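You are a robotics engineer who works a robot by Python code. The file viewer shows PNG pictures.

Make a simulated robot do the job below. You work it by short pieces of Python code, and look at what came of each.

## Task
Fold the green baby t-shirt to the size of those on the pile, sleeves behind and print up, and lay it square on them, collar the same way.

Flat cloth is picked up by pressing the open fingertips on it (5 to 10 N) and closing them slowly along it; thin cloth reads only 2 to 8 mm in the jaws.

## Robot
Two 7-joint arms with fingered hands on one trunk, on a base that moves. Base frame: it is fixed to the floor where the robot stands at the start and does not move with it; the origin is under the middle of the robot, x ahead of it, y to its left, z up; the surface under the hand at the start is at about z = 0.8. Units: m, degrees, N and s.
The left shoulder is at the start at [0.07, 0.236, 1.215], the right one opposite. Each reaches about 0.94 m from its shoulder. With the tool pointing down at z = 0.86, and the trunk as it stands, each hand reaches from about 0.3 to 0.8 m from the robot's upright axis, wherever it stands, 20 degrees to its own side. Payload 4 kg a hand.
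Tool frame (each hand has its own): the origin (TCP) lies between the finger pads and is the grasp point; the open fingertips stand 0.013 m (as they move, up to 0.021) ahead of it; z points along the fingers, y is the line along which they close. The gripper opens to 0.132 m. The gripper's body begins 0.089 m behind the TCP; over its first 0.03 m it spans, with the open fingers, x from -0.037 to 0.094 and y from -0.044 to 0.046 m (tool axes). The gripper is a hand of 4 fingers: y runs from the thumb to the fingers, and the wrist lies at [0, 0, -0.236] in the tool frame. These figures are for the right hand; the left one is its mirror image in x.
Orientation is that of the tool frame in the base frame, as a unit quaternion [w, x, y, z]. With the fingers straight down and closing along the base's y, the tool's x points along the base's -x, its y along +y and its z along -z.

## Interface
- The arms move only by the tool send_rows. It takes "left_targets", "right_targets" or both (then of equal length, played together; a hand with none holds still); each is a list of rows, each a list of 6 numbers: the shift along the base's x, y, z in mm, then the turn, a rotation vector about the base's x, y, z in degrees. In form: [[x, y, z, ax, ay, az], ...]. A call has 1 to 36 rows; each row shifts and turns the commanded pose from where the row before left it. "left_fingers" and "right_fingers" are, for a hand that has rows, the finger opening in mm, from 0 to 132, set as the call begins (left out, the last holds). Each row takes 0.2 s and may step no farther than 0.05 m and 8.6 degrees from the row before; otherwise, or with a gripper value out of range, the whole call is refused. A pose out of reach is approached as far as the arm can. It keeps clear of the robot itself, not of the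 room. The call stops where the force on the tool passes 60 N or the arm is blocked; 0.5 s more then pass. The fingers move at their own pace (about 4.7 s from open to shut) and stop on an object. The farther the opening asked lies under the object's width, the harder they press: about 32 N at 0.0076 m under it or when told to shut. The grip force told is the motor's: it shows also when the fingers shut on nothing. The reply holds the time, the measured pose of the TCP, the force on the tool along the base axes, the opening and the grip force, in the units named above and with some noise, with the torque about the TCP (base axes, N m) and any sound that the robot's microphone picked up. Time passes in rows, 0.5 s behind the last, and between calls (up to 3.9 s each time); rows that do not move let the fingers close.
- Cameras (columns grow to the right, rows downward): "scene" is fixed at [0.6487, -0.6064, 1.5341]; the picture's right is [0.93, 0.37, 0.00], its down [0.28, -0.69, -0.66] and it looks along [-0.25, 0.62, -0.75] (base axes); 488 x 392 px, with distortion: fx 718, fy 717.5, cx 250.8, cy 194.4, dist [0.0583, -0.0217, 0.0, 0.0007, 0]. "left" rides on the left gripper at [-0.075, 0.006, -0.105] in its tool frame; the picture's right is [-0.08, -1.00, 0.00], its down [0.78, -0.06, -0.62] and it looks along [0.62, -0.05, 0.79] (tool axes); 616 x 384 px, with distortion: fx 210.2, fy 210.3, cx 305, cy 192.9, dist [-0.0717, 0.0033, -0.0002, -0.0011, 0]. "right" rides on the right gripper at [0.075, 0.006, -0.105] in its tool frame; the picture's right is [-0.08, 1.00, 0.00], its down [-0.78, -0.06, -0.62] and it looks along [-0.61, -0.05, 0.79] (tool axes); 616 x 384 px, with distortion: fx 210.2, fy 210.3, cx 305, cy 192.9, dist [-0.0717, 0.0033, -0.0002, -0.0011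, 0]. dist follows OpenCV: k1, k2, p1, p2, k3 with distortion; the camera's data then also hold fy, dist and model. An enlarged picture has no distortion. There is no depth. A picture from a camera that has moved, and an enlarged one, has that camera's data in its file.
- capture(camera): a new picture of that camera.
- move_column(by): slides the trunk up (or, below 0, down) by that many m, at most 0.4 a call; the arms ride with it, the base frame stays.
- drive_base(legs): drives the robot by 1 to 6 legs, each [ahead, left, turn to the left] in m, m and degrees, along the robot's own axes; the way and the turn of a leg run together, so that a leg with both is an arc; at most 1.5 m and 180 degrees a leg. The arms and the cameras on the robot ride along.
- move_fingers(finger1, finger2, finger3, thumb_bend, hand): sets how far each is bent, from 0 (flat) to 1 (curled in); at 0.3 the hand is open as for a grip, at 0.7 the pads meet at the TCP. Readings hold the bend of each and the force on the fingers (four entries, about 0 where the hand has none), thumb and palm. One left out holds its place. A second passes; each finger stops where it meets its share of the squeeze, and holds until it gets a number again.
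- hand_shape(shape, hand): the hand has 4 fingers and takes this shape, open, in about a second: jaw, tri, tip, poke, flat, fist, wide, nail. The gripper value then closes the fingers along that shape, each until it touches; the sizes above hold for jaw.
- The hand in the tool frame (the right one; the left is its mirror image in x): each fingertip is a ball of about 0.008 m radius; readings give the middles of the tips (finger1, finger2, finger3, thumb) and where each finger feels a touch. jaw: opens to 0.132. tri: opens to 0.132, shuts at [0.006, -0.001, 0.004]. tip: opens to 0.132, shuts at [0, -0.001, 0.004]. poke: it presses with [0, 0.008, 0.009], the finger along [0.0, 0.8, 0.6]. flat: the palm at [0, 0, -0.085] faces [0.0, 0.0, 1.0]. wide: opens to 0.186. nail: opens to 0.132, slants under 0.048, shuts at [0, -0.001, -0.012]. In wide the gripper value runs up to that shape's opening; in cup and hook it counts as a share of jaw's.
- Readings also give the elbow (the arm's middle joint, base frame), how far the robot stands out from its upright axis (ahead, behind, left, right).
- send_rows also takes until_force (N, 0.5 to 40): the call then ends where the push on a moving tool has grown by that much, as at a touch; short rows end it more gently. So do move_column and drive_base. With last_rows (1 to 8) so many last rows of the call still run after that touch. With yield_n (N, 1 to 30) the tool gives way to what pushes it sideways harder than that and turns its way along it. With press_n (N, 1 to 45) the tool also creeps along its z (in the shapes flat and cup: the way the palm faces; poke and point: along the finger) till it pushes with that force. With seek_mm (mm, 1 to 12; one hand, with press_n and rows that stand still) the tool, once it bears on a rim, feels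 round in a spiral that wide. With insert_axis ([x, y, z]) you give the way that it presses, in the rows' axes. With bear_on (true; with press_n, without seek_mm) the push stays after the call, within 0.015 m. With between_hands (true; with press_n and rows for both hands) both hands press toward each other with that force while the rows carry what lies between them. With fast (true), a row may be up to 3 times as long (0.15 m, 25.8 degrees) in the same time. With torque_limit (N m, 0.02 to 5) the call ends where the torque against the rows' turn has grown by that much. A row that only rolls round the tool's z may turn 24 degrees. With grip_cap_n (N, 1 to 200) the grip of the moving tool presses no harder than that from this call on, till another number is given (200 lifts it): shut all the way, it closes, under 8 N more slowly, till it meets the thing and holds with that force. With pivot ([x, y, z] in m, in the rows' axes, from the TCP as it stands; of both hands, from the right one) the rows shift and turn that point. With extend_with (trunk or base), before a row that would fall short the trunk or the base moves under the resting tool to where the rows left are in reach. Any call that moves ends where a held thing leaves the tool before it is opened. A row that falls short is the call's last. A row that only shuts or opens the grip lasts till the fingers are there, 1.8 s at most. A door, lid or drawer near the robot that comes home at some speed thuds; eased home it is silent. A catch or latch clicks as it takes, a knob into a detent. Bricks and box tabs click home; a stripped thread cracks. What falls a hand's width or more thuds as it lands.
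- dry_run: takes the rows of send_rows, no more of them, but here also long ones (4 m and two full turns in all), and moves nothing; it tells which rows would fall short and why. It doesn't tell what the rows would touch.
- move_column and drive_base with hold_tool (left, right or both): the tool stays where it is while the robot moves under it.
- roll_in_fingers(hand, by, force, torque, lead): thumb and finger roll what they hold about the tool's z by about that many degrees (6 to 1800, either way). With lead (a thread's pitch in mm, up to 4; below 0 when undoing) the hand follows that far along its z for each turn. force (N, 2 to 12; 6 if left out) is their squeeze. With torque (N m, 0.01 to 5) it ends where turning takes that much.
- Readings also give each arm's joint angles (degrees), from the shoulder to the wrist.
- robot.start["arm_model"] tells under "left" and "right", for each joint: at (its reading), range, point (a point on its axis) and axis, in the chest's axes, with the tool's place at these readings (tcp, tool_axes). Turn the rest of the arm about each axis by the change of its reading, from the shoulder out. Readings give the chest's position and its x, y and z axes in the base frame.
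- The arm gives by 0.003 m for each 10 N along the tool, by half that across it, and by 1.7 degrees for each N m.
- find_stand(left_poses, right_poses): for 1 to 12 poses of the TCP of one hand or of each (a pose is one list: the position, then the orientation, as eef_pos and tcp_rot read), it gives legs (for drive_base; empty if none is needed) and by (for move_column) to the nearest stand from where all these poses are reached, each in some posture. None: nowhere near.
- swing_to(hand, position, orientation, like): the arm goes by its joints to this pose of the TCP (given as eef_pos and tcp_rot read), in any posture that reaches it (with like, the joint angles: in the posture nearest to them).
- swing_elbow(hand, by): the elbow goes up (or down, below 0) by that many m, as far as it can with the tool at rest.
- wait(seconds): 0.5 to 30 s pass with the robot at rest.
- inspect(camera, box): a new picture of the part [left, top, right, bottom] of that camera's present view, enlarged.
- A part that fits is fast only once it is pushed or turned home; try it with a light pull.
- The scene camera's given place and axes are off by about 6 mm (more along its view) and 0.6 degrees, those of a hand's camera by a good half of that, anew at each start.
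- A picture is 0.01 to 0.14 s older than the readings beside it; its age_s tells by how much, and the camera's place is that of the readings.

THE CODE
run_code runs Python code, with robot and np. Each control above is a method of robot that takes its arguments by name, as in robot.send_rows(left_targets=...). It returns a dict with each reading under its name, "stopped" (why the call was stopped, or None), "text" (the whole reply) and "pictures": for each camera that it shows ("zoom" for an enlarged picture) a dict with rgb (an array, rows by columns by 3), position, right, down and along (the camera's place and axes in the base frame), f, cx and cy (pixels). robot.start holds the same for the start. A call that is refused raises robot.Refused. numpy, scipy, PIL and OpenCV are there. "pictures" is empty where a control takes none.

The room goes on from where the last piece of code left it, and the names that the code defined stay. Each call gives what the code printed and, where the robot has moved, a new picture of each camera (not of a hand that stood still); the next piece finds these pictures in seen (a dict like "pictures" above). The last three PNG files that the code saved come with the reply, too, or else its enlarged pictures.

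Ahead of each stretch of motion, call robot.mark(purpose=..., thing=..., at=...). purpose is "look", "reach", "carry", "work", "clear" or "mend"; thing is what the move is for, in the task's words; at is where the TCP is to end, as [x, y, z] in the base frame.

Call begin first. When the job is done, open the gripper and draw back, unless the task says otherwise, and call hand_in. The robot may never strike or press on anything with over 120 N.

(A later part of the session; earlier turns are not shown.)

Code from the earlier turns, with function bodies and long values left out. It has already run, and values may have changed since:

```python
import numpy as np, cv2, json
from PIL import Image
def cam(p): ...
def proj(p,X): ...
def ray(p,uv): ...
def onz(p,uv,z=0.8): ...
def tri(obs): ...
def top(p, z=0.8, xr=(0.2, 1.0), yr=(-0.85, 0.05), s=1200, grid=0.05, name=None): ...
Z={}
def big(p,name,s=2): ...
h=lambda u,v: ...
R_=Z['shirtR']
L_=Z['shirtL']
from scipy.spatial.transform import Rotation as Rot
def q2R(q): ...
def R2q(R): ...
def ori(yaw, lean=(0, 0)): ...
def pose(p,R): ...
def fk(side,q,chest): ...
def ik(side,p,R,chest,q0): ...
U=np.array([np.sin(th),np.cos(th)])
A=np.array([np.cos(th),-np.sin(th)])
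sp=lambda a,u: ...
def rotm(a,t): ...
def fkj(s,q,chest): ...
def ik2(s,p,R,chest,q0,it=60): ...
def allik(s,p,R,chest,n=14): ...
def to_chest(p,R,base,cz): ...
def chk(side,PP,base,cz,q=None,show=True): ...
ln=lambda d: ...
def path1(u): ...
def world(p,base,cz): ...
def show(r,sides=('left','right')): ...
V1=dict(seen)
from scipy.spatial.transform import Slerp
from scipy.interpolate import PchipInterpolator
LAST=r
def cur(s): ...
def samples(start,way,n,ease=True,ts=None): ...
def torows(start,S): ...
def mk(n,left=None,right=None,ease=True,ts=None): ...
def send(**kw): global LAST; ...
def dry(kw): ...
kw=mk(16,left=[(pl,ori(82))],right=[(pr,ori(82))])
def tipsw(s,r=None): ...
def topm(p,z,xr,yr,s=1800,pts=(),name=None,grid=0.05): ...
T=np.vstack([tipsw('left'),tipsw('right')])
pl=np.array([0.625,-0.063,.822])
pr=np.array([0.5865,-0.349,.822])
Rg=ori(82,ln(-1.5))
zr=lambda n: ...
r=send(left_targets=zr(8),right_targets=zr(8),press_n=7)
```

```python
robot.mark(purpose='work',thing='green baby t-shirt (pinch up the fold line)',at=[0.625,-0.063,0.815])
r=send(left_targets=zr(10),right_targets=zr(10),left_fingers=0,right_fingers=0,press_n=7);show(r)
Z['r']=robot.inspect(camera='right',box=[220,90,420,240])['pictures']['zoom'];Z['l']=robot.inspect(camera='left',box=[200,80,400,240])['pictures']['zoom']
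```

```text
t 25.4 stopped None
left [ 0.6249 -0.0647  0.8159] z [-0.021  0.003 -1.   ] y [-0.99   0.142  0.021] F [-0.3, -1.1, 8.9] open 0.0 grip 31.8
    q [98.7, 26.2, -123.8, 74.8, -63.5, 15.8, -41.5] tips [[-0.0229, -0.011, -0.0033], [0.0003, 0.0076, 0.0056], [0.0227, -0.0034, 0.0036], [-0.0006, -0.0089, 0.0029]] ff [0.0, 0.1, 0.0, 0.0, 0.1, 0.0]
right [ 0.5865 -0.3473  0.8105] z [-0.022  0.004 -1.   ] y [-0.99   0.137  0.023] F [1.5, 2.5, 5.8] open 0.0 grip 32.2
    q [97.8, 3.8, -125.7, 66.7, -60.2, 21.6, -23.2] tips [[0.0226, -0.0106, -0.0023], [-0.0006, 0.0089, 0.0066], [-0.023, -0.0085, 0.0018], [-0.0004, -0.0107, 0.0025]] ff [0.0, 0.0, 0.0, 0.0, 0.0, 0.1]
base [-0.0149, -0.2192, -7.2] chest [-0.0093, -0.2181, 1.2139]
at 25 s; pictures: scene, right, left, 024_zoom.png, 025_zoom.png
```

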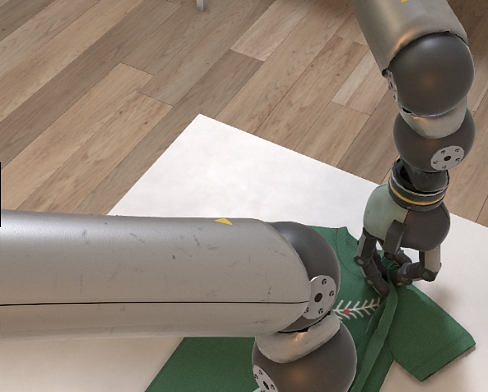

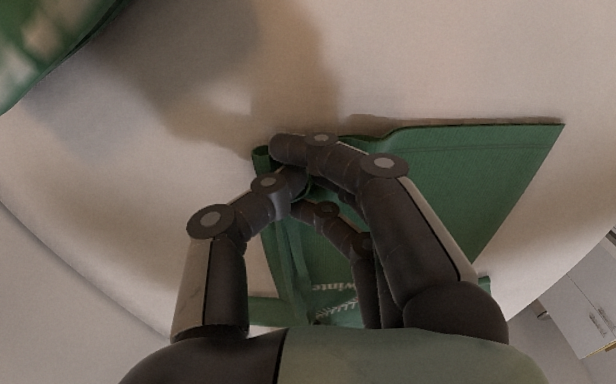

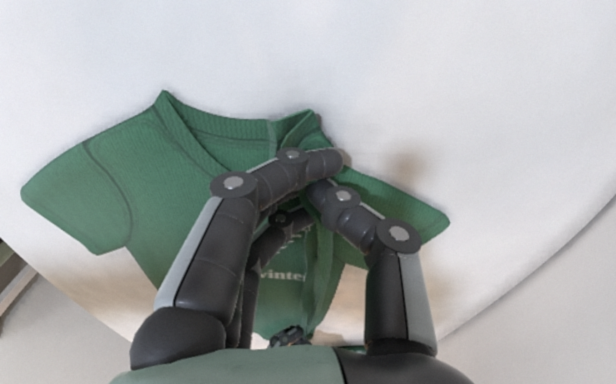

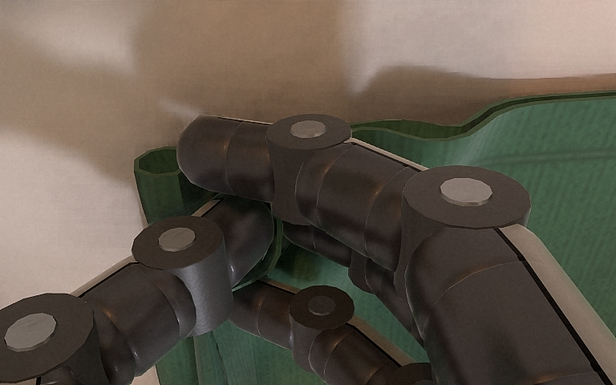

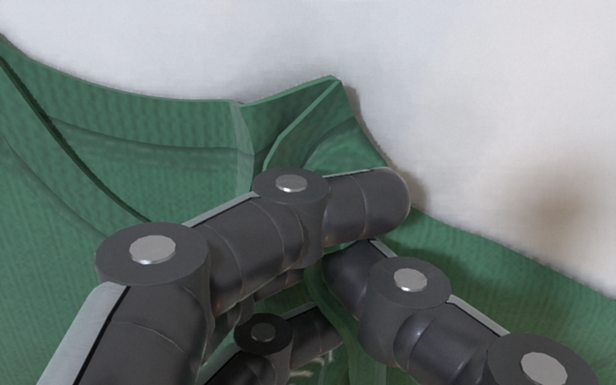

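```python
robot.mark(purpose='work',thing='green baby t-shirt (lift to turn it over)',at=[0.635,-0.064,1.11])
pl,Rl=cur('left');pr,Rr=cur('right')
r=send(**mk(7,left=[(pl+[0,0,.08],ori(82,ln(3)))],right=[(pr+[0,0,.08],ori(82,ln(3)))]));show(r)
Z['r']=robot.inspect(camera='right',box=[200,90,480,290])['pictures']['zoom'];Z['l']=robot.inspect(camera='left',box=[160,80,440,290])['pictures']['zoom']
```

```text
t 27.2 stopped None
left [ 0.6242 -0.0641  0.8922] z [ 0.049 -0.002 -0.999] y [-0.989  0.14  -0.049] F [-0.6, -3.0, -0.3] open 0.0 grip 32.0
    q [106.9, 31.0, -120.3, 84.4, -68.3, 13.8, -38.1] tips [[-0.0228, -0.0106, -0.0022], [-0.0001, 0.011, 0.0076], [0.0227, -0.0034, 0.0036], [0.0, -0.0029, 0.0001]] ff [0.1, 0.0, 0.0, 0.0, 0.1, 0.0]
right [ 0.5859 -0.3476  0.8874] z [ 0.049 -0.01  -0.999] y [-0.989  0.137 -0.05 ] F [0.5, 3.2, -0.3] open 0.0 grip 32.1
    q [106.2, 8.2, -121.0, 77.1, -64.4, 18.9, -19.5] tips [[0.0226, -0.0106, -0.0023], [-0.0004, 0.0091, 0.0074], [-0.023, -0.0085, 0.0018], [0.0006, -0.0082, 0.003]] ff [0.0, 0.1, 0.0, 0.0, 0.1, 0.1]
base [-0.0149, -0.2192, -7.2] chest [-0.008, -0.2183, 1.214]
at 27 s; pictures: scene, right, left, 028_zoom.png, 029_zoom.png
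```

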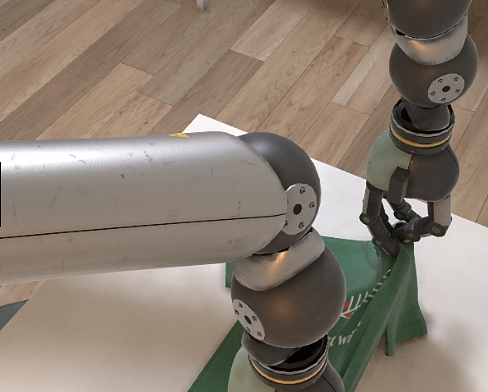

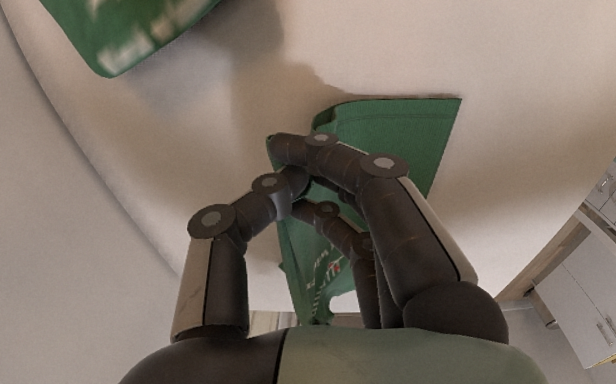

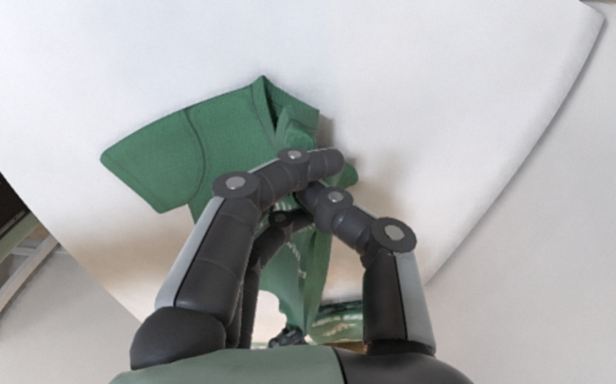

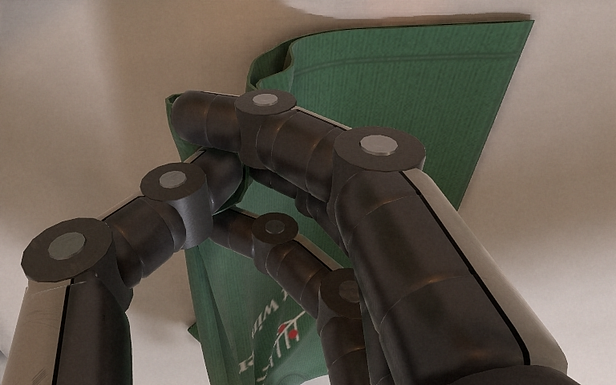

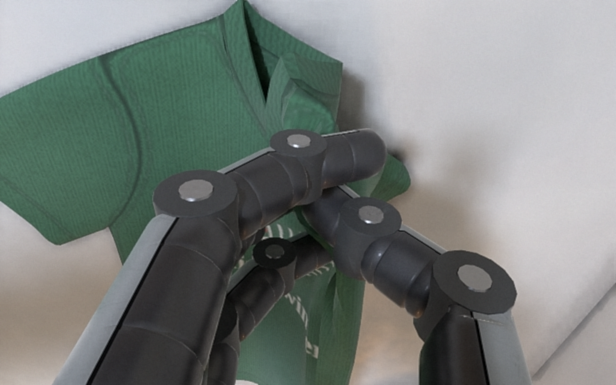

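```python
pl,Rl=cur('left');pr,Rr=cur('right')
u3=np.r_[U,0];a3=np.r_[A,0]
tl=np.array([pl[0],pl[1],1.125])-u3*0.002;tr=np.array([pr[0],pr[1],1.120])+u3*0.002
kw=mk(14,left=[(pl-u3*0.002+[0,0,.03],ori(82,ln(5))),(tl,ori(82,ln(20)))],right=[(pr+u3*0.002+[0,0,.03],ori(82,ln(5))),(tr,ori(82,ln(20)))]);dry(kw)
r=send(**kw);show(r)
```

```text
every row is in reach
left fingertips at the last pose, as now bent (base frame): [[0.637, -0.044, 1.131], [0.617, -0.064, 1.114], [0.625, -0.088, 1.122], [0.627, -0.065, 1.126]]
right fingertips at the last pose, as now bent (base frame): [[0.592, -0.37, 1.125], [0.58, -0.345, 1.11], [0.597, -0.325, 1.122], [0.595, -0.348, 1.12]]
t 30.5 stopped None
left [ 0.6245 -0.0655  1.1252] z [ 0.336 -0.047 -0.941] y [-0.931  0.131 -0.34 ] F [-0.8, -3.0, -0.9] open 0.0 grip 32.3
    q [135.7, 36.5, -120.2, 98.7, -72.5, 18.2, -31.4] tips [[-0.023, -0.0102, -0.0029], [0.0007, 0.0121, 0.0079], [0.0225, -0.0048, 0.0041], [0.0001, -0.0028, -0.0007]] ff [0.1, 0.1, 0.0, 0.1, 0.0, 0.1]
right [ 0.5856 -0.3461  1.1208] z [ 0.335 -0.043 -0.941] y [-0.932  0.133 -0.338] F [0.4, 2.7, 0.1] open 0.0 grip 32.5
    q [132.5, 13.5, -115.1, 91.5, -70.0, 21.3, -12.0] tips [[0.0226, -0.0106, -0.0023], [-0.0004, 0.0091, 0.0074], [-0.023, -0.0085, 0.0018], [0.0006, -0.0082, 0.003]] ff [0.1, 0.1, 0.1, 0.0, 0.0, 0.0]
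base [-0.0148, -0.2192, -7.2] chest [-0.0088, -0.218, 1.214]
at 31 s; pictures: scene, right, left
```

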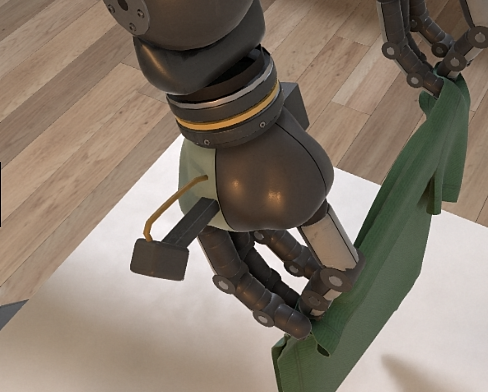

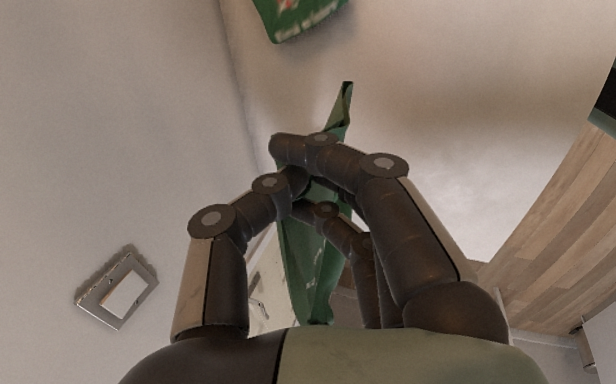

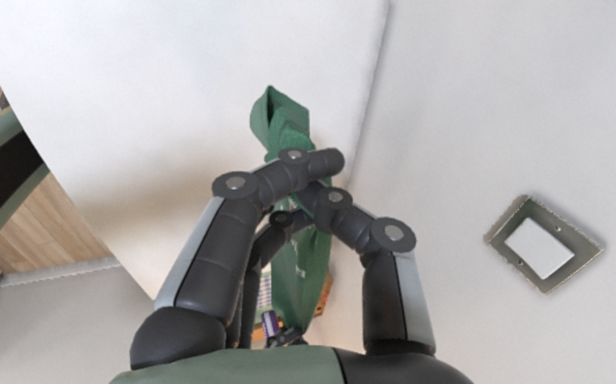

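```python
Z['s']=robot.inspect(camera='scene',box=[220,40,488,392])['pictures']['zoom'];big(Z['s'],'a.png')
Z['l']=robot.inspect(camera='left',box=[220,70,380,200])['pictures']['zoom'];Z['r']=robot.inspect(camera='right',box=[240,60,420,200])['pictures']['zoom']
big(Z['l'],'b.png',1);big(Z['r'],'c.png',1)
```

```text
at 31 s; pictures: a.png, b.png, c.png
```

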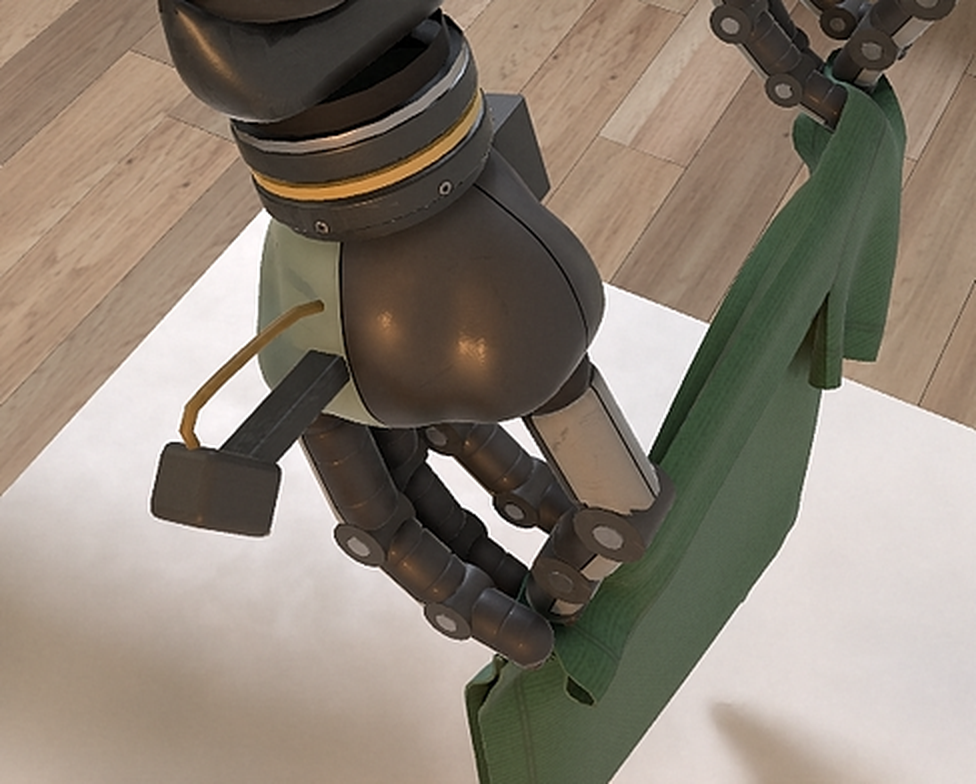

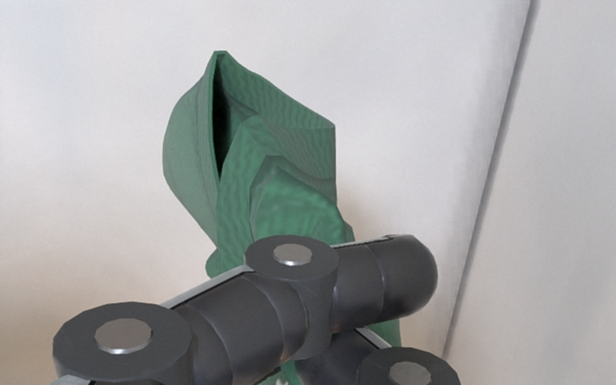

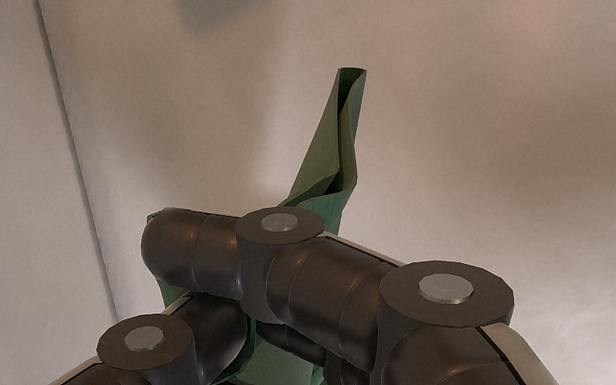

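```python
pl,Rl=cur('left');pr,Rr=cur('right')
def lay(p,R,dz):
    f=lambda da,z,l:(np.r_[p[:2]+A*da,z+dz],ori(82,ln(l)))
    w1=[f(.092,1.118,20)];w2=[f(.06,1.08,21),f(-.07,.955,25),f(-.17,.858,30),f(-.20,.836,30)]
    S=samples((p,R),w1,7)+samples(w1[-1],w2,22)
    return torows((p,R),S),w2[-1][0]
rl,el=lay(pl,Rl,0);rr,er=lay(pr,Rr,-0.005)
kw=dict(left_targets=rl,right_targets=rr);d=robot.dry_run(**kw);print(d['text'])
if d['text'].startswith('every row'):
    robot.mark(purpose='work',thing='green baby t-shirt (lay it print down, first side folded in)',at=[float(x) for x in el])
    r=send(**kw);show(r)
```

```text
every row is in reach
left fingertips at the last pose, as now bent (base frame): [[0.437, -0.016, 0.844], [0.42, -0.037, 0.823], [0.428, -0.061, 0.834], [0.429, -0.038, 0.837]]
right fingertips at the last pose, as now bent (base frame): [[0.392, -0.343, 0.837], [0.383, -0.318, 0.819], [0.398, -0.297, 0.833], [0.397, -0.32, 0.832]]
t 37.2 stopped None
left [ 0.4257 -0.0373  0.8352] z [ 0.497 -0.077 -0.864] y [-0.856  0.119 -0.503] F [-1.1, -3.9, -1.0] open 0.0 grip 32.5
    q [99.0, 55.4, -125.4, 143.8, -61.8, -48.9, -11.8] tips [[-0.023, -0.0102, -0.0029], [0.0007, 0.0121, 0.0079], [0.0229, -0.0039, 0.0034], [0.0001, -0.0028, -0.0007]] ff [0.0, 0.0, 0.1, 0.0, 0.1, 0.0]
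right [ 0.3877 -0.3177  0.8299] z [ 0.499 -0.068 -0.864] y [-0.855  0.122 -0.503] F [0.5, 3.5, -0.1] open 0.0 grip 31.9
    q [107.0, -2.4, -126.9, 131.9, -71.0, -33.6, 44.0] tips [[0.0226, -0.0106, -0.0023], [-0.0004, 0.0091, 0.0074], [-0.023, -0.0085, 0.0018], [0.0006, -0.0082, 0.003]] ff [0.1, 0.0, 0.0, 0.0, 0.0, 0.1]
base [-0.0148, -0.2192, -7.2] chest [-0.0097, -0.2174, 1.2057]
at 37 s; pictures: scene, right, left
```

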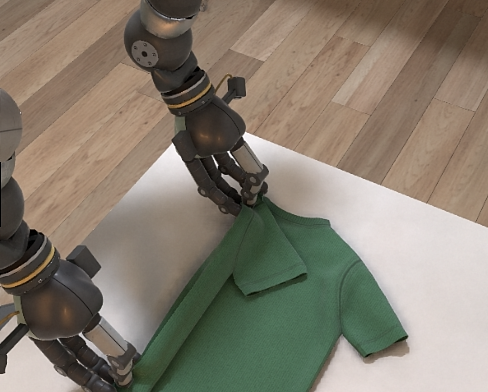

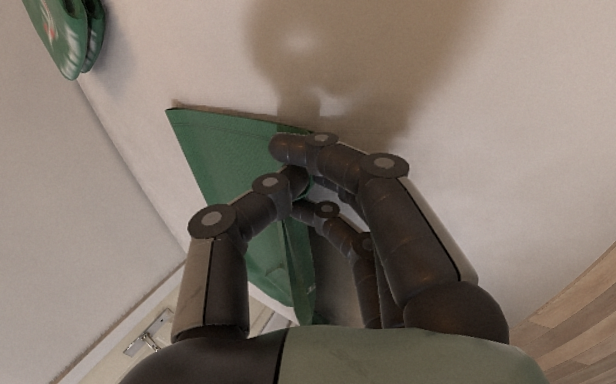

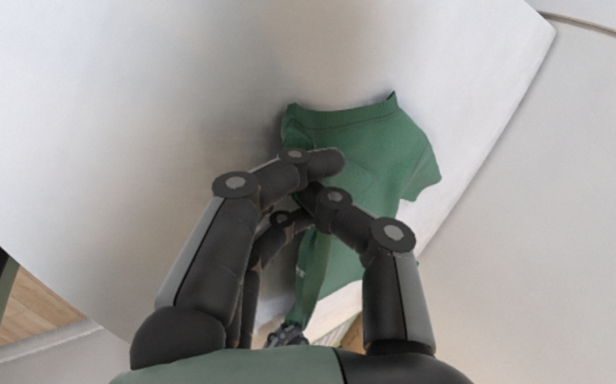

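```python
robot.mark(purpose='clear',thing='green baby t-shirt (let the first fold go)',at=[0.42,-0.037,0.84])
r=send(left_targets=zr(6),right_targets=zr(6),left_fingers=44,right_fingers=44);show(r)
```

```text
t 39.1 stopped None
left [ 0.4261 -0.0366  0.8362] z [ 0.499 -0.078 -0.863] y [-0.855  0.119 -0.505] F [-0.5, -0.3, -0.6] open 0.0444 grip 0.0
    q [99.2, 55.6, -125.4, 143.9, -61.9, -48.8, -11.8] tips [[-0.0228, 0.0299, 0.0039], [-0.0007, 0.0296, 0.0055], [0.0235, 0.0296, 0.0051], [-0.0002, -0.0319, 0.003]] ff [0.0, 0.0, 0.0, 0.1, 0.0, 0.1]
right [ 0.3877 -0.3186  0.8303] z [ 0.496 -0.071 -0.865] y [-0.856  0.124 -0.501] F [0.1, -0.3, 0.0] open 0.0446 grip 0.0
    q [107.0, -2.4, -126.9, 132.0, -71.1, -33.4, 44.2] tips [[0.0232, 0.0284, 0.0047], [-0.0004, 0.0304, 0.0049], [-0.0227, 0.0302, 0.0053], [0.0001, -0.0321, 0.0032]] ff [0.0, 0.0, 0.0, 0.0, 0.0, 0.0]
base [-0.0148, -0.2192, -7.2] chest [-0.0097, -0.2174, 1.2059]
at 39 s; pictures: scene, right, left
```

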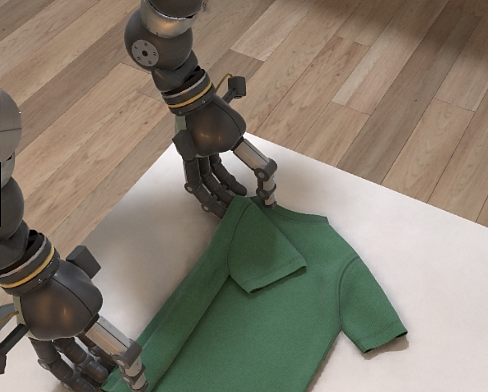

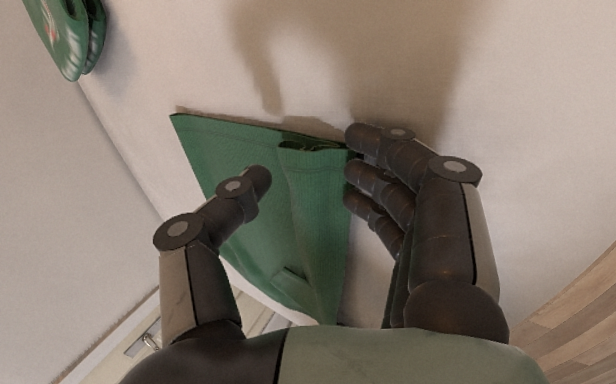

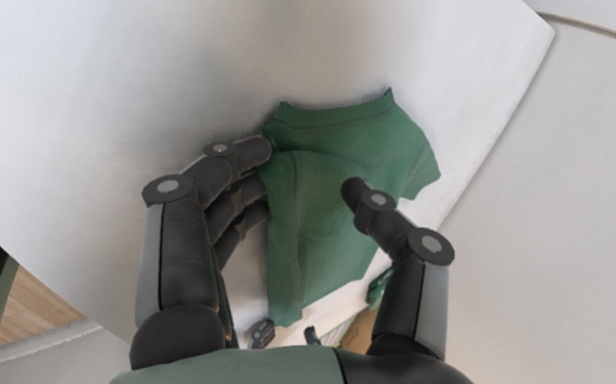

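```python
pl,Rl=cur('left');pr,Rr=cur('right')
wl=[(pl-a3*0.012+[0,0,0.003],ori(82,ln(24))),(pl-a3*0.012+[0,0,0.04],ori(82,ln(16))),(np.array([0.52,-0.075,0.93]),ori(82,ln(6))),(np.array([0.62,-0.12,0.93]),ori(82))]
wr=[(pr-a3*0.012+[0,0,0.003],ori(82,ln(24))),(pr-a3*0.012+[0,0,0.04],ori(82,ln(16))),(np.array([0.47,-0.33,0.925]),ori(82,ln(6))),(np.array([0.55,-0.34,0.925]),ori(82))]
kw=mk(15,left=wl,right=wr,ts=[0,.12,.32,.68,1]);d=robot.dry_run(**kw);print(d['text'][:200])
if d['text'].startswith('every row'):
    robot.mark(purpose='reach',thing='green baby t-shirt (far sleeve and hem corner)',at=[0.62,-0.12,0.93])
    r=send(**kw);show(r)
    V3={k:robot.capture(camera=k)['pictures'][k] for k in ('scene','left','right')}
    for k,n in (('scene','a'),('left','b'),('right','c')): topm(V3[k],0.802,(0.3,0.8),(-0.48,0.05),name=n+'.png')
```

```text
every row is in reach
left fingertips at the last pose, as now bent (base frame): [[0.593, -0.094, 0.925], [0.59, -0.117, 0.925], [0.587, -0.14, 0.925], [0.652, -0.125, 0.927]]
right fingertips at the
t 42.7 stopped None
left [ 0.6207 -0.121   0.9303] z [-0.001  0.004 -1.   ] y [-0.99   0.14   0.002] F [-0.1, -0.1, -0.2] open 0.0446 grip 0.1
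    q [110.2, 21.9, -120.4, 79.3, -71.3, 22.3, -35.0] tips [[-0.0228, 0.0299, 0.0039], [-0.0007, 0.0296, 0.0055], [0.0235, 0.0296, 0.0051], [-0.0002, -0.0319, 0.003]] ff [0.0, 0.1, 0.0, 0.0, 0.0, 0.1]
right [ 0.5492 -0.3406  0.925 ] z [ 0.  0. -1.] y [-0.991  0.134  0.   ] F [-0.1, -0.1, 0.1] open 0.0446 grip 0.0
    q [113.0, 9.8, -121.8, 85.8, -63.9, 24.4, -14.0] tips [[0.0227, 0.0302, 0.0046], [-0.0004, 0.0304, 0.0049], [-0.0227, 0.0302, 0.0053], [0.0001, -0.0321, 0.0032]] ff [0.0, 0.0, 0.1, 0.0, 0.0, 0.1]
base [-0.0148, -0.2192, -7.2] chest [-0.0082, -0.2183, 1.2137]
at 43 s; pictures: scene, right, left, a.png, b.png, c.png
```

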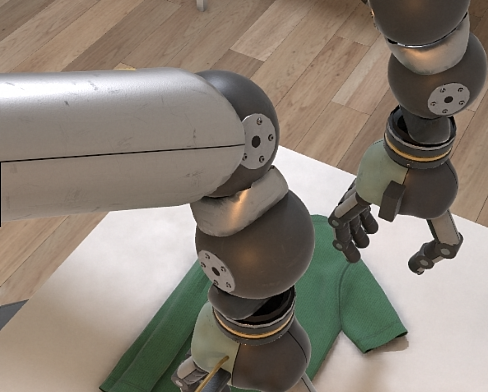

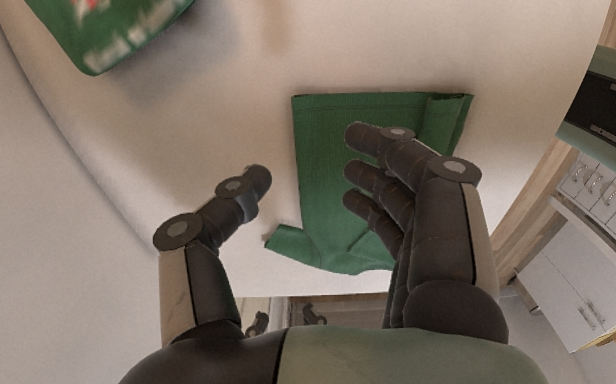

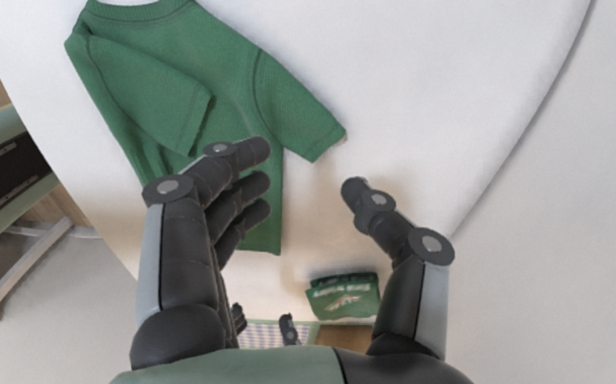

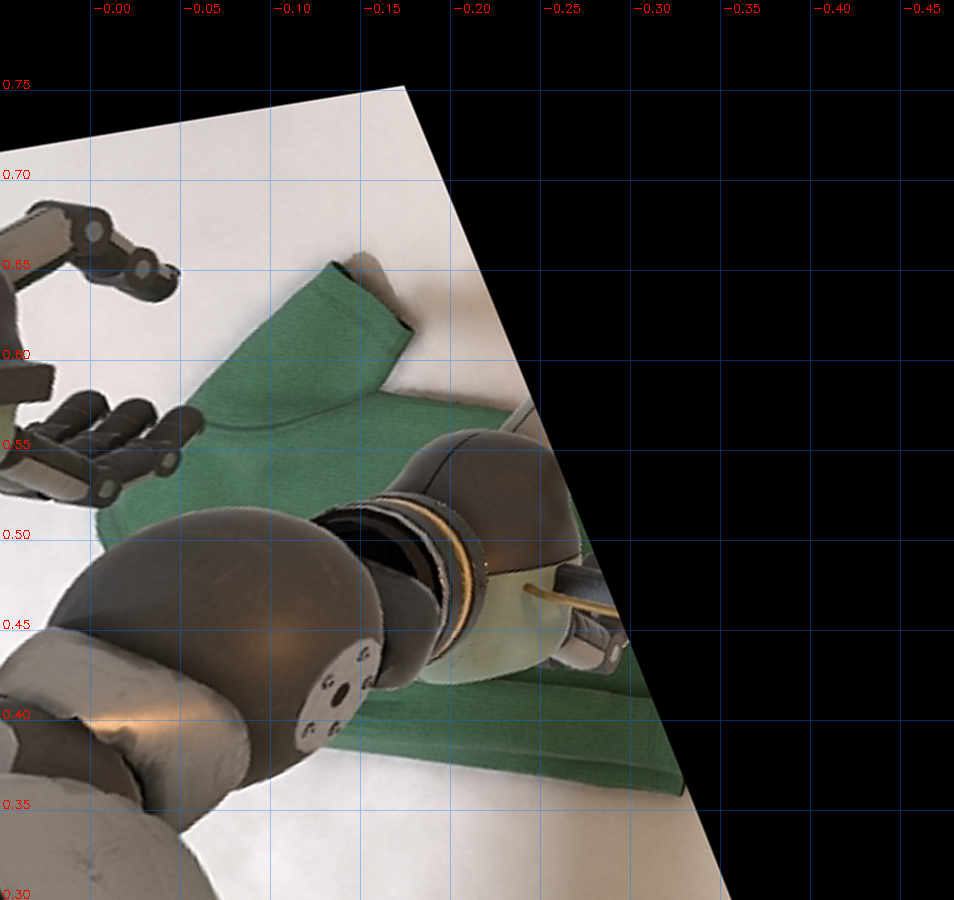

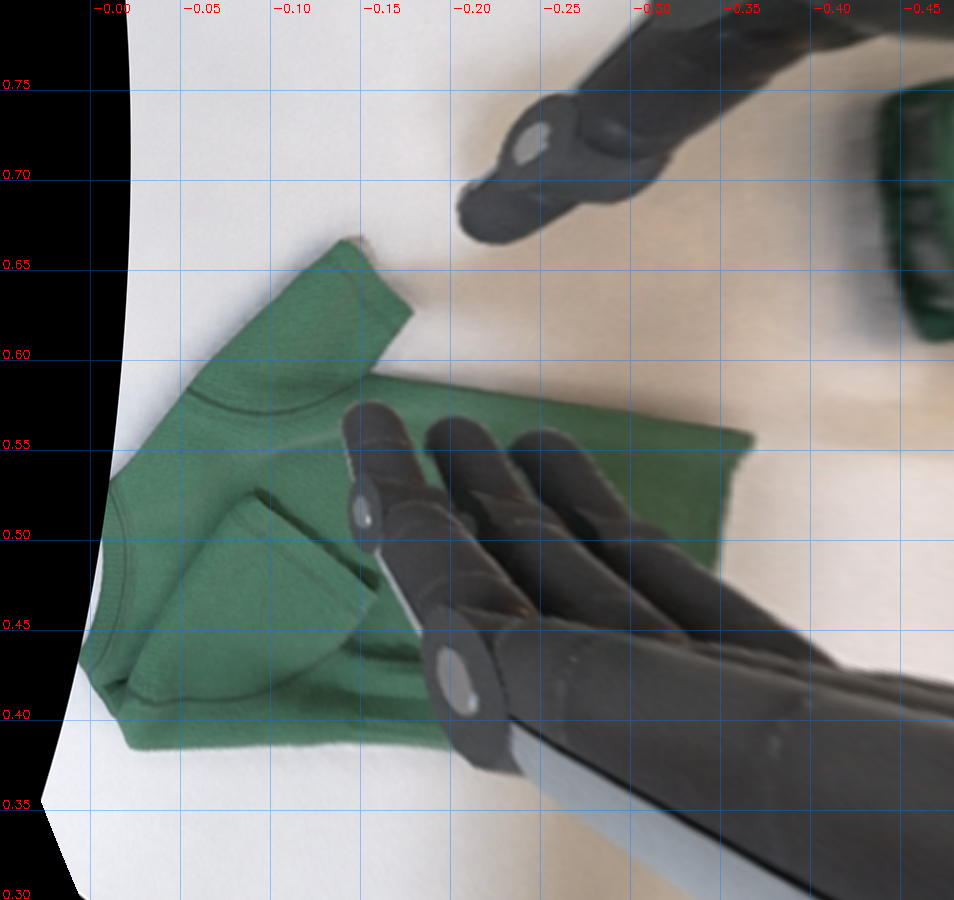

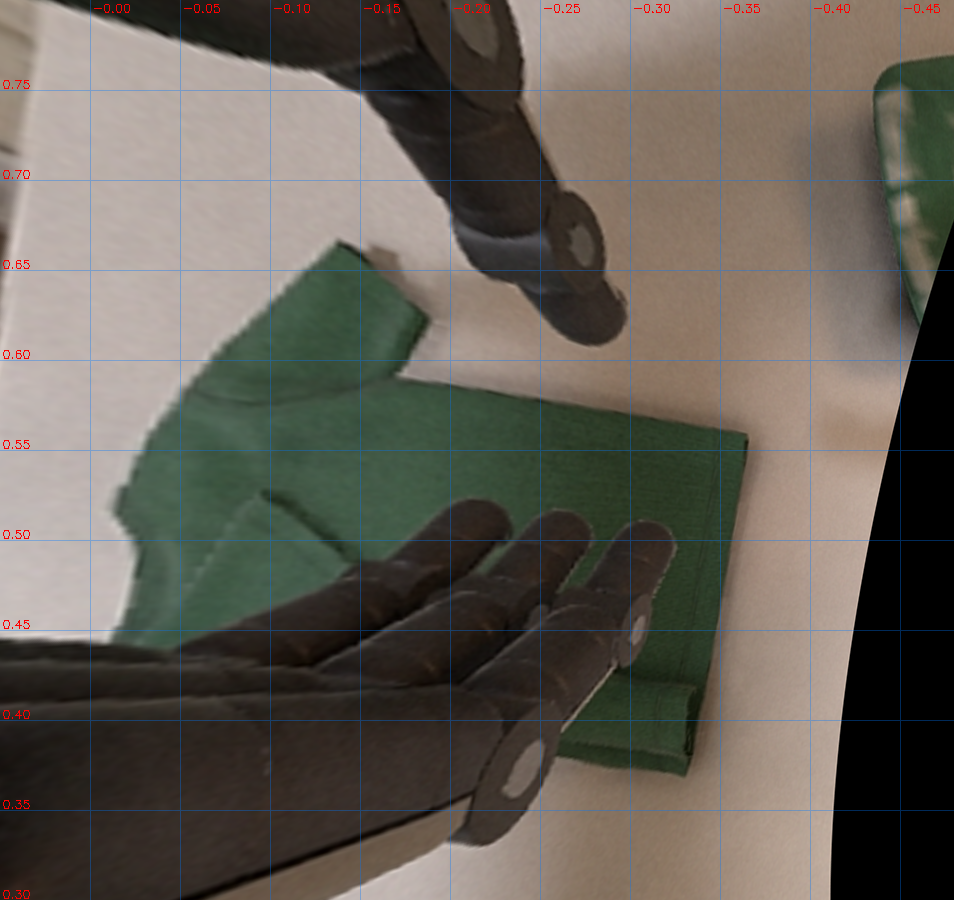

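```python
Z['s']=robot.inspect(camera='scene',box=[320,270,430,370])['pictures']['zoom'];big(Z['s'],'a.png')
Z['r']=robot.inspect(camera='right',box=[250,205,340,275])['pictures']['zoom'];big(Z['r'],'b.png',1)
Z['r2']=robot.inspect(camera='right',box=[280,70,490,170])['pictures']['zoom'];big(Z['r2'],'c.png',2)
```

```text
at 43 s; pictures: a.png, b.png, c.png
```

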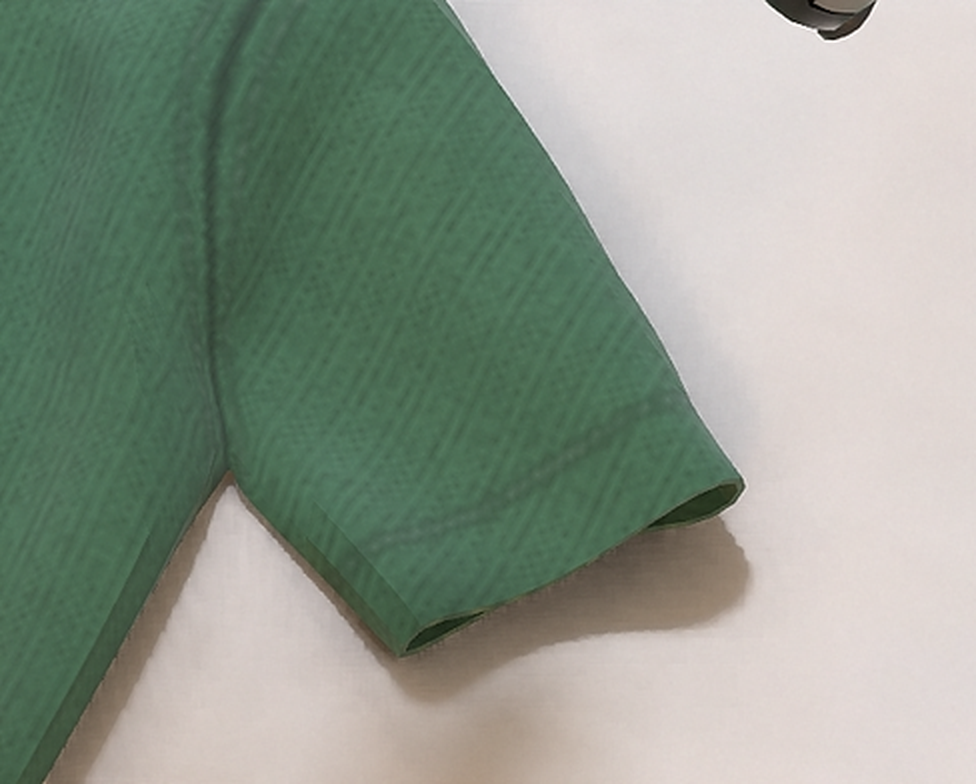

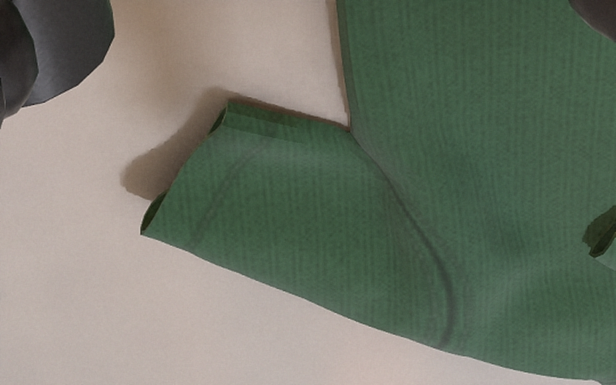

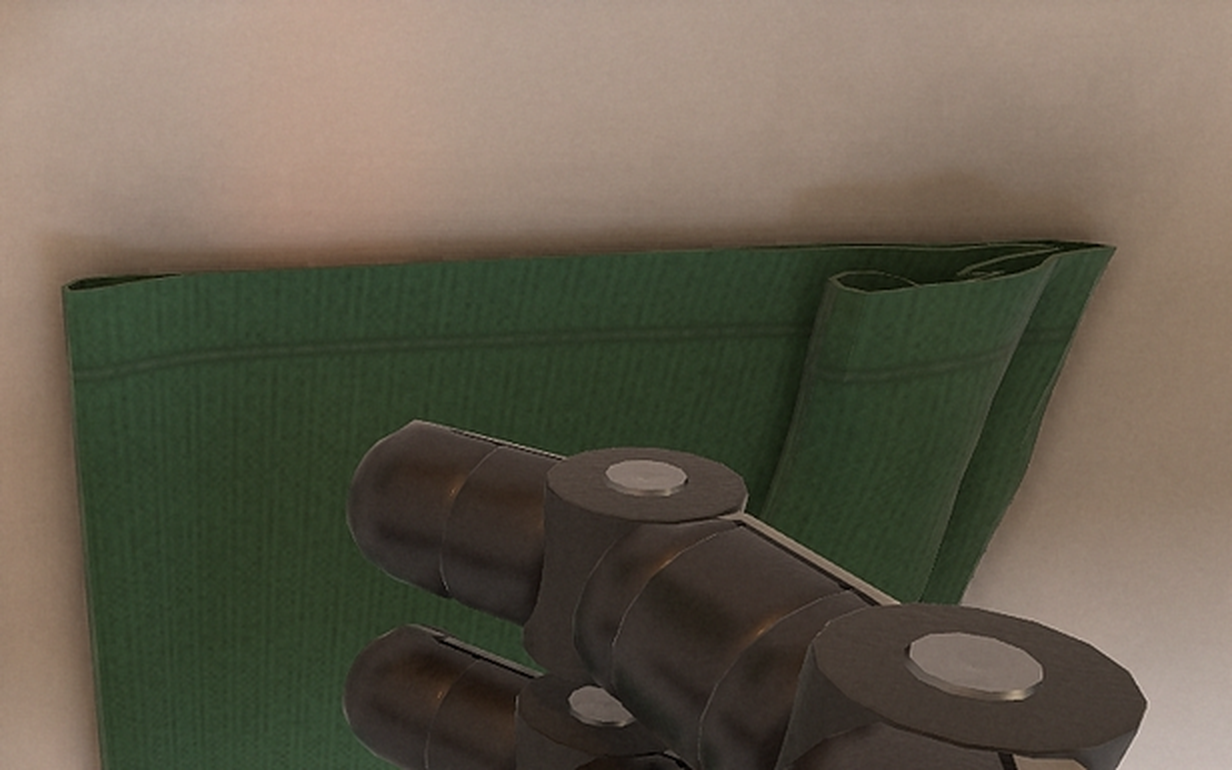

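```python
Z['l']=robot.inspect(camera='left',box=[230,30,370,180])['pictures']['zoom'];big(Z['l'],'a.png',2)
Z['l2']=robot.inspect(camera='left',box=[50,0,260,190])['pictures']['zoom'];big(Z['l2'],'b.png',2)
Z['pileL3']=robot.inspect(camera='left',box=[295,262,395,332])['pictures']['zoom'];big(Z['pileL3'],'c.png',2)
```

```text
at 43 s; pictures: a.png, b.png, c.png
```

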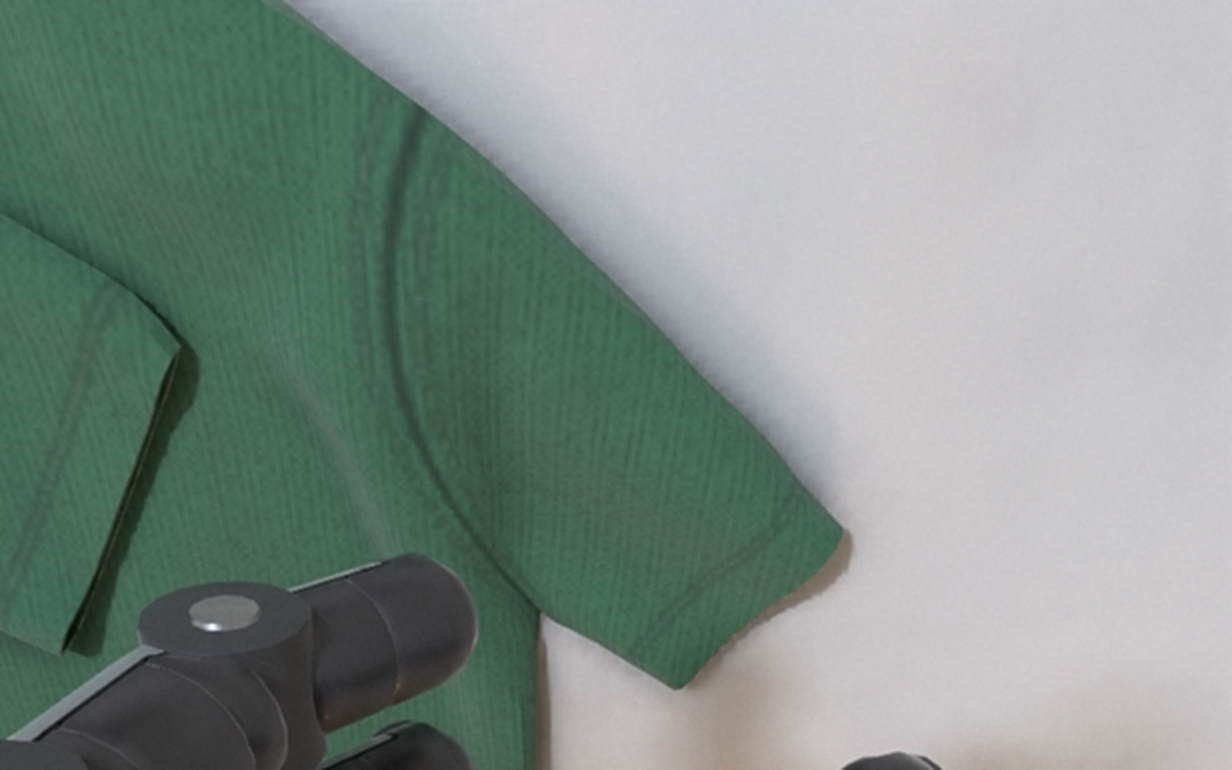

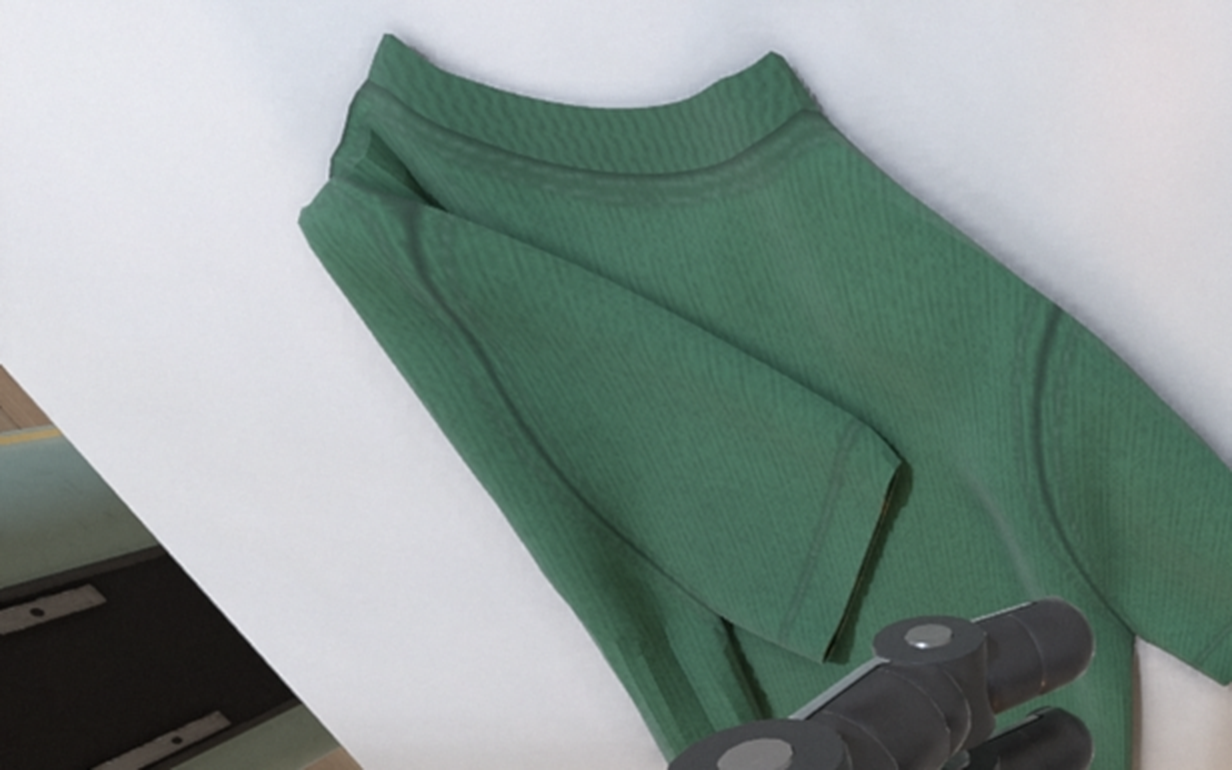

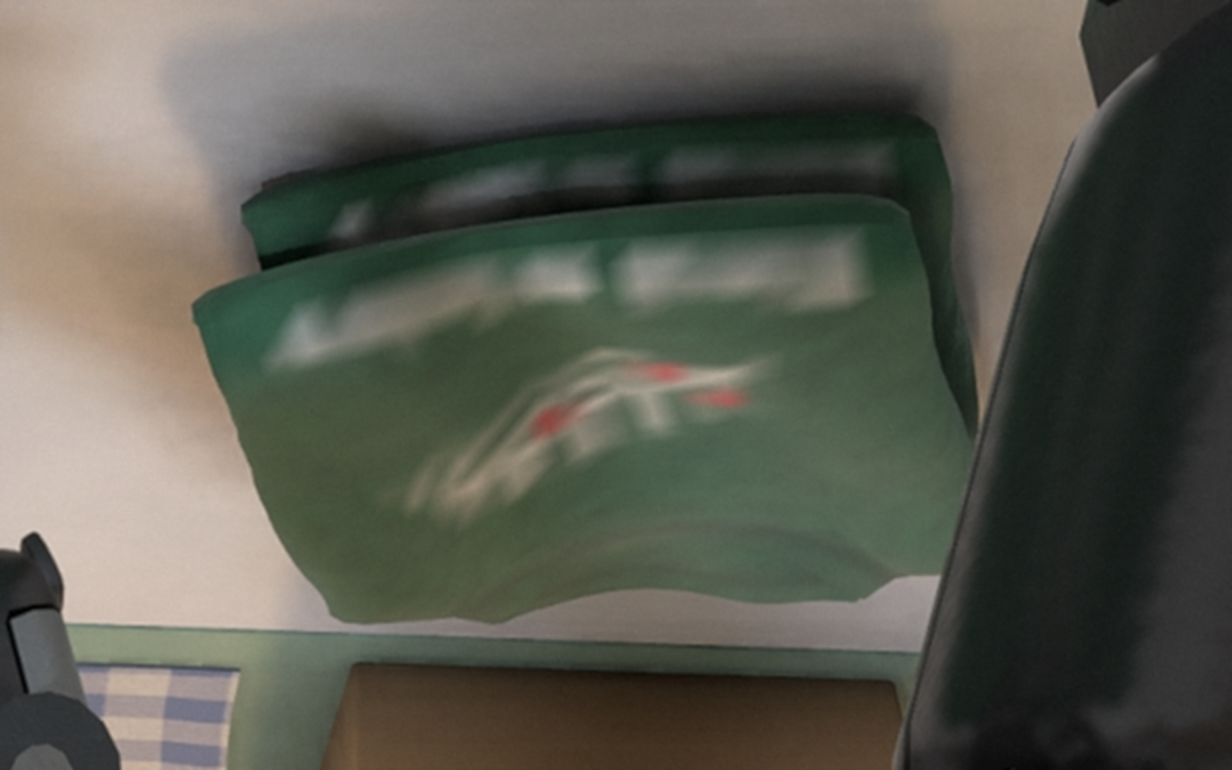

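```python
for k,u in {'tipN':(387,35),'tipF':(773,53),'foldSh':(302,215),'foldMid':(575,610),'fold3':(665,765),'shF':(1060,306),'pitF':(1135,635),'cuff1top':(900,462),'cuff1low':(826,660)}.items():
    print(k,onz(Z['l2'],h(*u),0.805)[0,:2],onz(Z['l2'],h(*u),0.812)[0,:2])
print('cuffTop',tri([(Z['l'],h(843,530)),(Z['s'],h(743,483)),(Z['r'],[142,235])]))
print('cuffLow',tri([(Z['l'],h(680,688)),(Z['s'],h(402,655)),(Z['r'],[228,100])]))
print('pit',tri([(Z['l'],h(540,612)),(Z['s'],h(232,472)),(Z['r'],[350,130])]))
for k,u in {'hemF':(64,288),'hemFold':(1115,247),'flapEdge':(830,285),'sideMid':(100,765)}.items(): print(k,onz(Z['r2'],h(*u),0.80)[0,:2],onz(Z['r2'],h(*u),0.806)[0,:2])
print('scene fold',onz(V3['scene'],[[100,388],[150,322],[190,268]],0.803))
print('pile',tri([(Z['pile2'],h(780,515)),(Z['pile3'],h(432,95)),(Z['pileL3'],h(722,398))]),tri([(Z['pile2'],h(815,463)),(Z['pile3'],h(552,170)),(Z['pileL3'],h(665,371))]),tri([(Z['pile2'],h(705,390)),(Z['pileL3'],h(550,420))]))
print('pile tipN',tri([(Z['pile2'],h(190,385)),(Z['pileL3'],h(495,622))]),'tipF',tri([(Z['pile2'],h(369,670)),(Z['pileL3'],h(860,600))]),'shN',tri([(Z['pile2'],h(197,238)),(Z['pileL3'],h(338,620))]))
print('pile foldN',tri([(Z['pile2'],h(830,72)),(Z['pileL3'],h(193,305))]),'foldF',tri([(Z['pile2'],h(1028,592)),(Z['pileL3'],h(908,212))]))
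```

```text
tipN [0.4385 0.0075] [0.4442 0.0058]
tipF [ 0.5275 -0.0011] [ 0.5305 -0.0025]
foldSh [ 0.3897 -0.0216] [ 0.397  -0.0224]
foldMid [ 0.3909 -0.1322] [ 0.398  -0.1296]
fold3 [ 0.3842 -0.2026] [ 0.3916 -0.1979]
shF [ 0.5859 -0.0538] [ 0.5871 -0.0536]
pitF [ 0.5943 -0.1551] [ 0.5953 -0.1518]
cuff1top [ 0.5269 -0.0908] [ 0.5299 -0.0894]
cuff1low [ 0.4743 -0.1579] [ 0.4789 -0.1545]
cuffTop (array([ 0.662 , -0.1389,  0.8073]), [0.005, 0.0067, 0.0026])
cuffLow (array([ 0.6226, -0.1821,  0.7987]), [0.0053, 0.007, 0.003])
pit (array([ 0.5898, -0.1597,  0.7957]), [0.0034, 0.0062, 0.0031])
hemF [ 0.5584 -0.3639] [ 0.5577 -0.3652]
hemFold [ 0.3661 -0.3295] [ 0.3705 -0.3317]
flapEdge [ 0.4167 -0.3337] [ 0.4198 -0.3358]
sideMid [ 0.5775 -0.2541] [ 0.5763 -0.2583]
scene fold [[ 0.3599 -0.329   0.803 ]
 [ 0.3723 -0.2348  0.803 ]
 [ 0.3829 -0.1472  0.803 ]]
pile (array([ 0.7022, -0.4926,  0.8304]), [0.0029, 0.0024, 0.004]) (array([ 0.6896, -0.4819,  0.8294]), [0.0032, 0.0021, 0.0045]) (array([ 0.6687, -0.5032,  0.8292]), [0.0034, 0.0034])
pile tipN (array([ 0.6611, -0.6254,  0.8222]), [0.0032, 0.0032]) tipF (array([ 0.7461, -0.6069,  0.8256]), [0.0039, 0.0039]) shN (array([ 0.6226, -0.6081,  0.8274]), [0.0032, 0.0032])
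pile foldN (array([ 0.5977, -0.464 ,  0.8233]), [0.0024, 0.0024]) foldF (array([ 0.7342, -0.4337,  0.8247]), [0.0026, 0.0026])
at 43 s; pictures: none, as the robot has not moved
```

```python
C1=np.array([0.485,0.002]);th=np.radians(9.2);U=np.array([np.sin(th),np.cos(th)]);A=np.array([np.cos(th),-np.sin(th)]);u3=np.r_[U,0];a3=np.r_[A,0]
sp=lambda a,u:C1+A*a+U*u
YW=81
gl=np.r_[sp(.165,-.122),.823];gr=np.r_[sp(.109,-.325),.817];print(gl,gr)
Rg=ori(YW,ln(-1.5))
robot.mark(purpose='reach',thing='green baby t-shirt (far sleeve and hem corner)',at=[float(gl[0]),float(gl[1]),0.815])
r=send(**mk(8,left=[(gl+[0,0,.03],Rg),(gl,Rg)],right=[(gr+[0,0,.03],Rg),(gr,Rg)]),left_fingers=30,right_fingers=30)
r=send(left_targets=zr(7),right_targets=zr(7),press_n=7);show(r)
Z['r']=robot.inspect(camera='right',box=[200,90,440,250])['pictures']['zoom'];Z['l']=robot.inspect(camera='left',box=[190,90,430,250])['pictures']['zoom']
```

```text
[ 0.6284 -0.1448  0.823 ] [ 0.5406 -0.3362  0.817 ]
t 46.8 stopped None
left [ 0.6275 -0.1451  0.8149] z [-0.026  0.009 -1.   ] y [-0.988  0.152  0.027] F [-0.7, -0.4, 6.5] open 0.0302 grip 0.0
    q [97.2, 14.9, -123.2, 67.7, -64.2, 18.9, -37.0] tips [[-0.0235, 0.0233, 0.0055], [0.0001, 0.0232, 0.0049], [0.0223, 0.0231, 0.0049], [0.0009, -0.0239, 0.0025]] ff [0.1, 0.0, 0.0, 0.0, 2.6, 0.1]
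right [ 0.5408 -0.3356  0.8098] z [-0.027  0.001 -1.   ] y [-0.987  0.159  0.027] F [0.2, -0.6, 7.8] open 0.0293 grip 0.1
    q [100.9, 6.6, -126.3, 80.3, -57.4, 17.6, -12.9] tips [[0.0233, 0.0224, 0.0049], [0.0, 0.0218, 0.0055], [-0.0235, 0.023, 0.0045], [0.0005, -0.0244, 0.004]] ff [0.0, 0.0, 0.0, 0.0, 0.0, 0.0]
base [-0.0148, -0.2192, -7.2] chest [-0.0094, -0.2188, 1.2131]
at 47 s; pictures: scene, right, left, 056_zoom.png, 057_zoom.png
```

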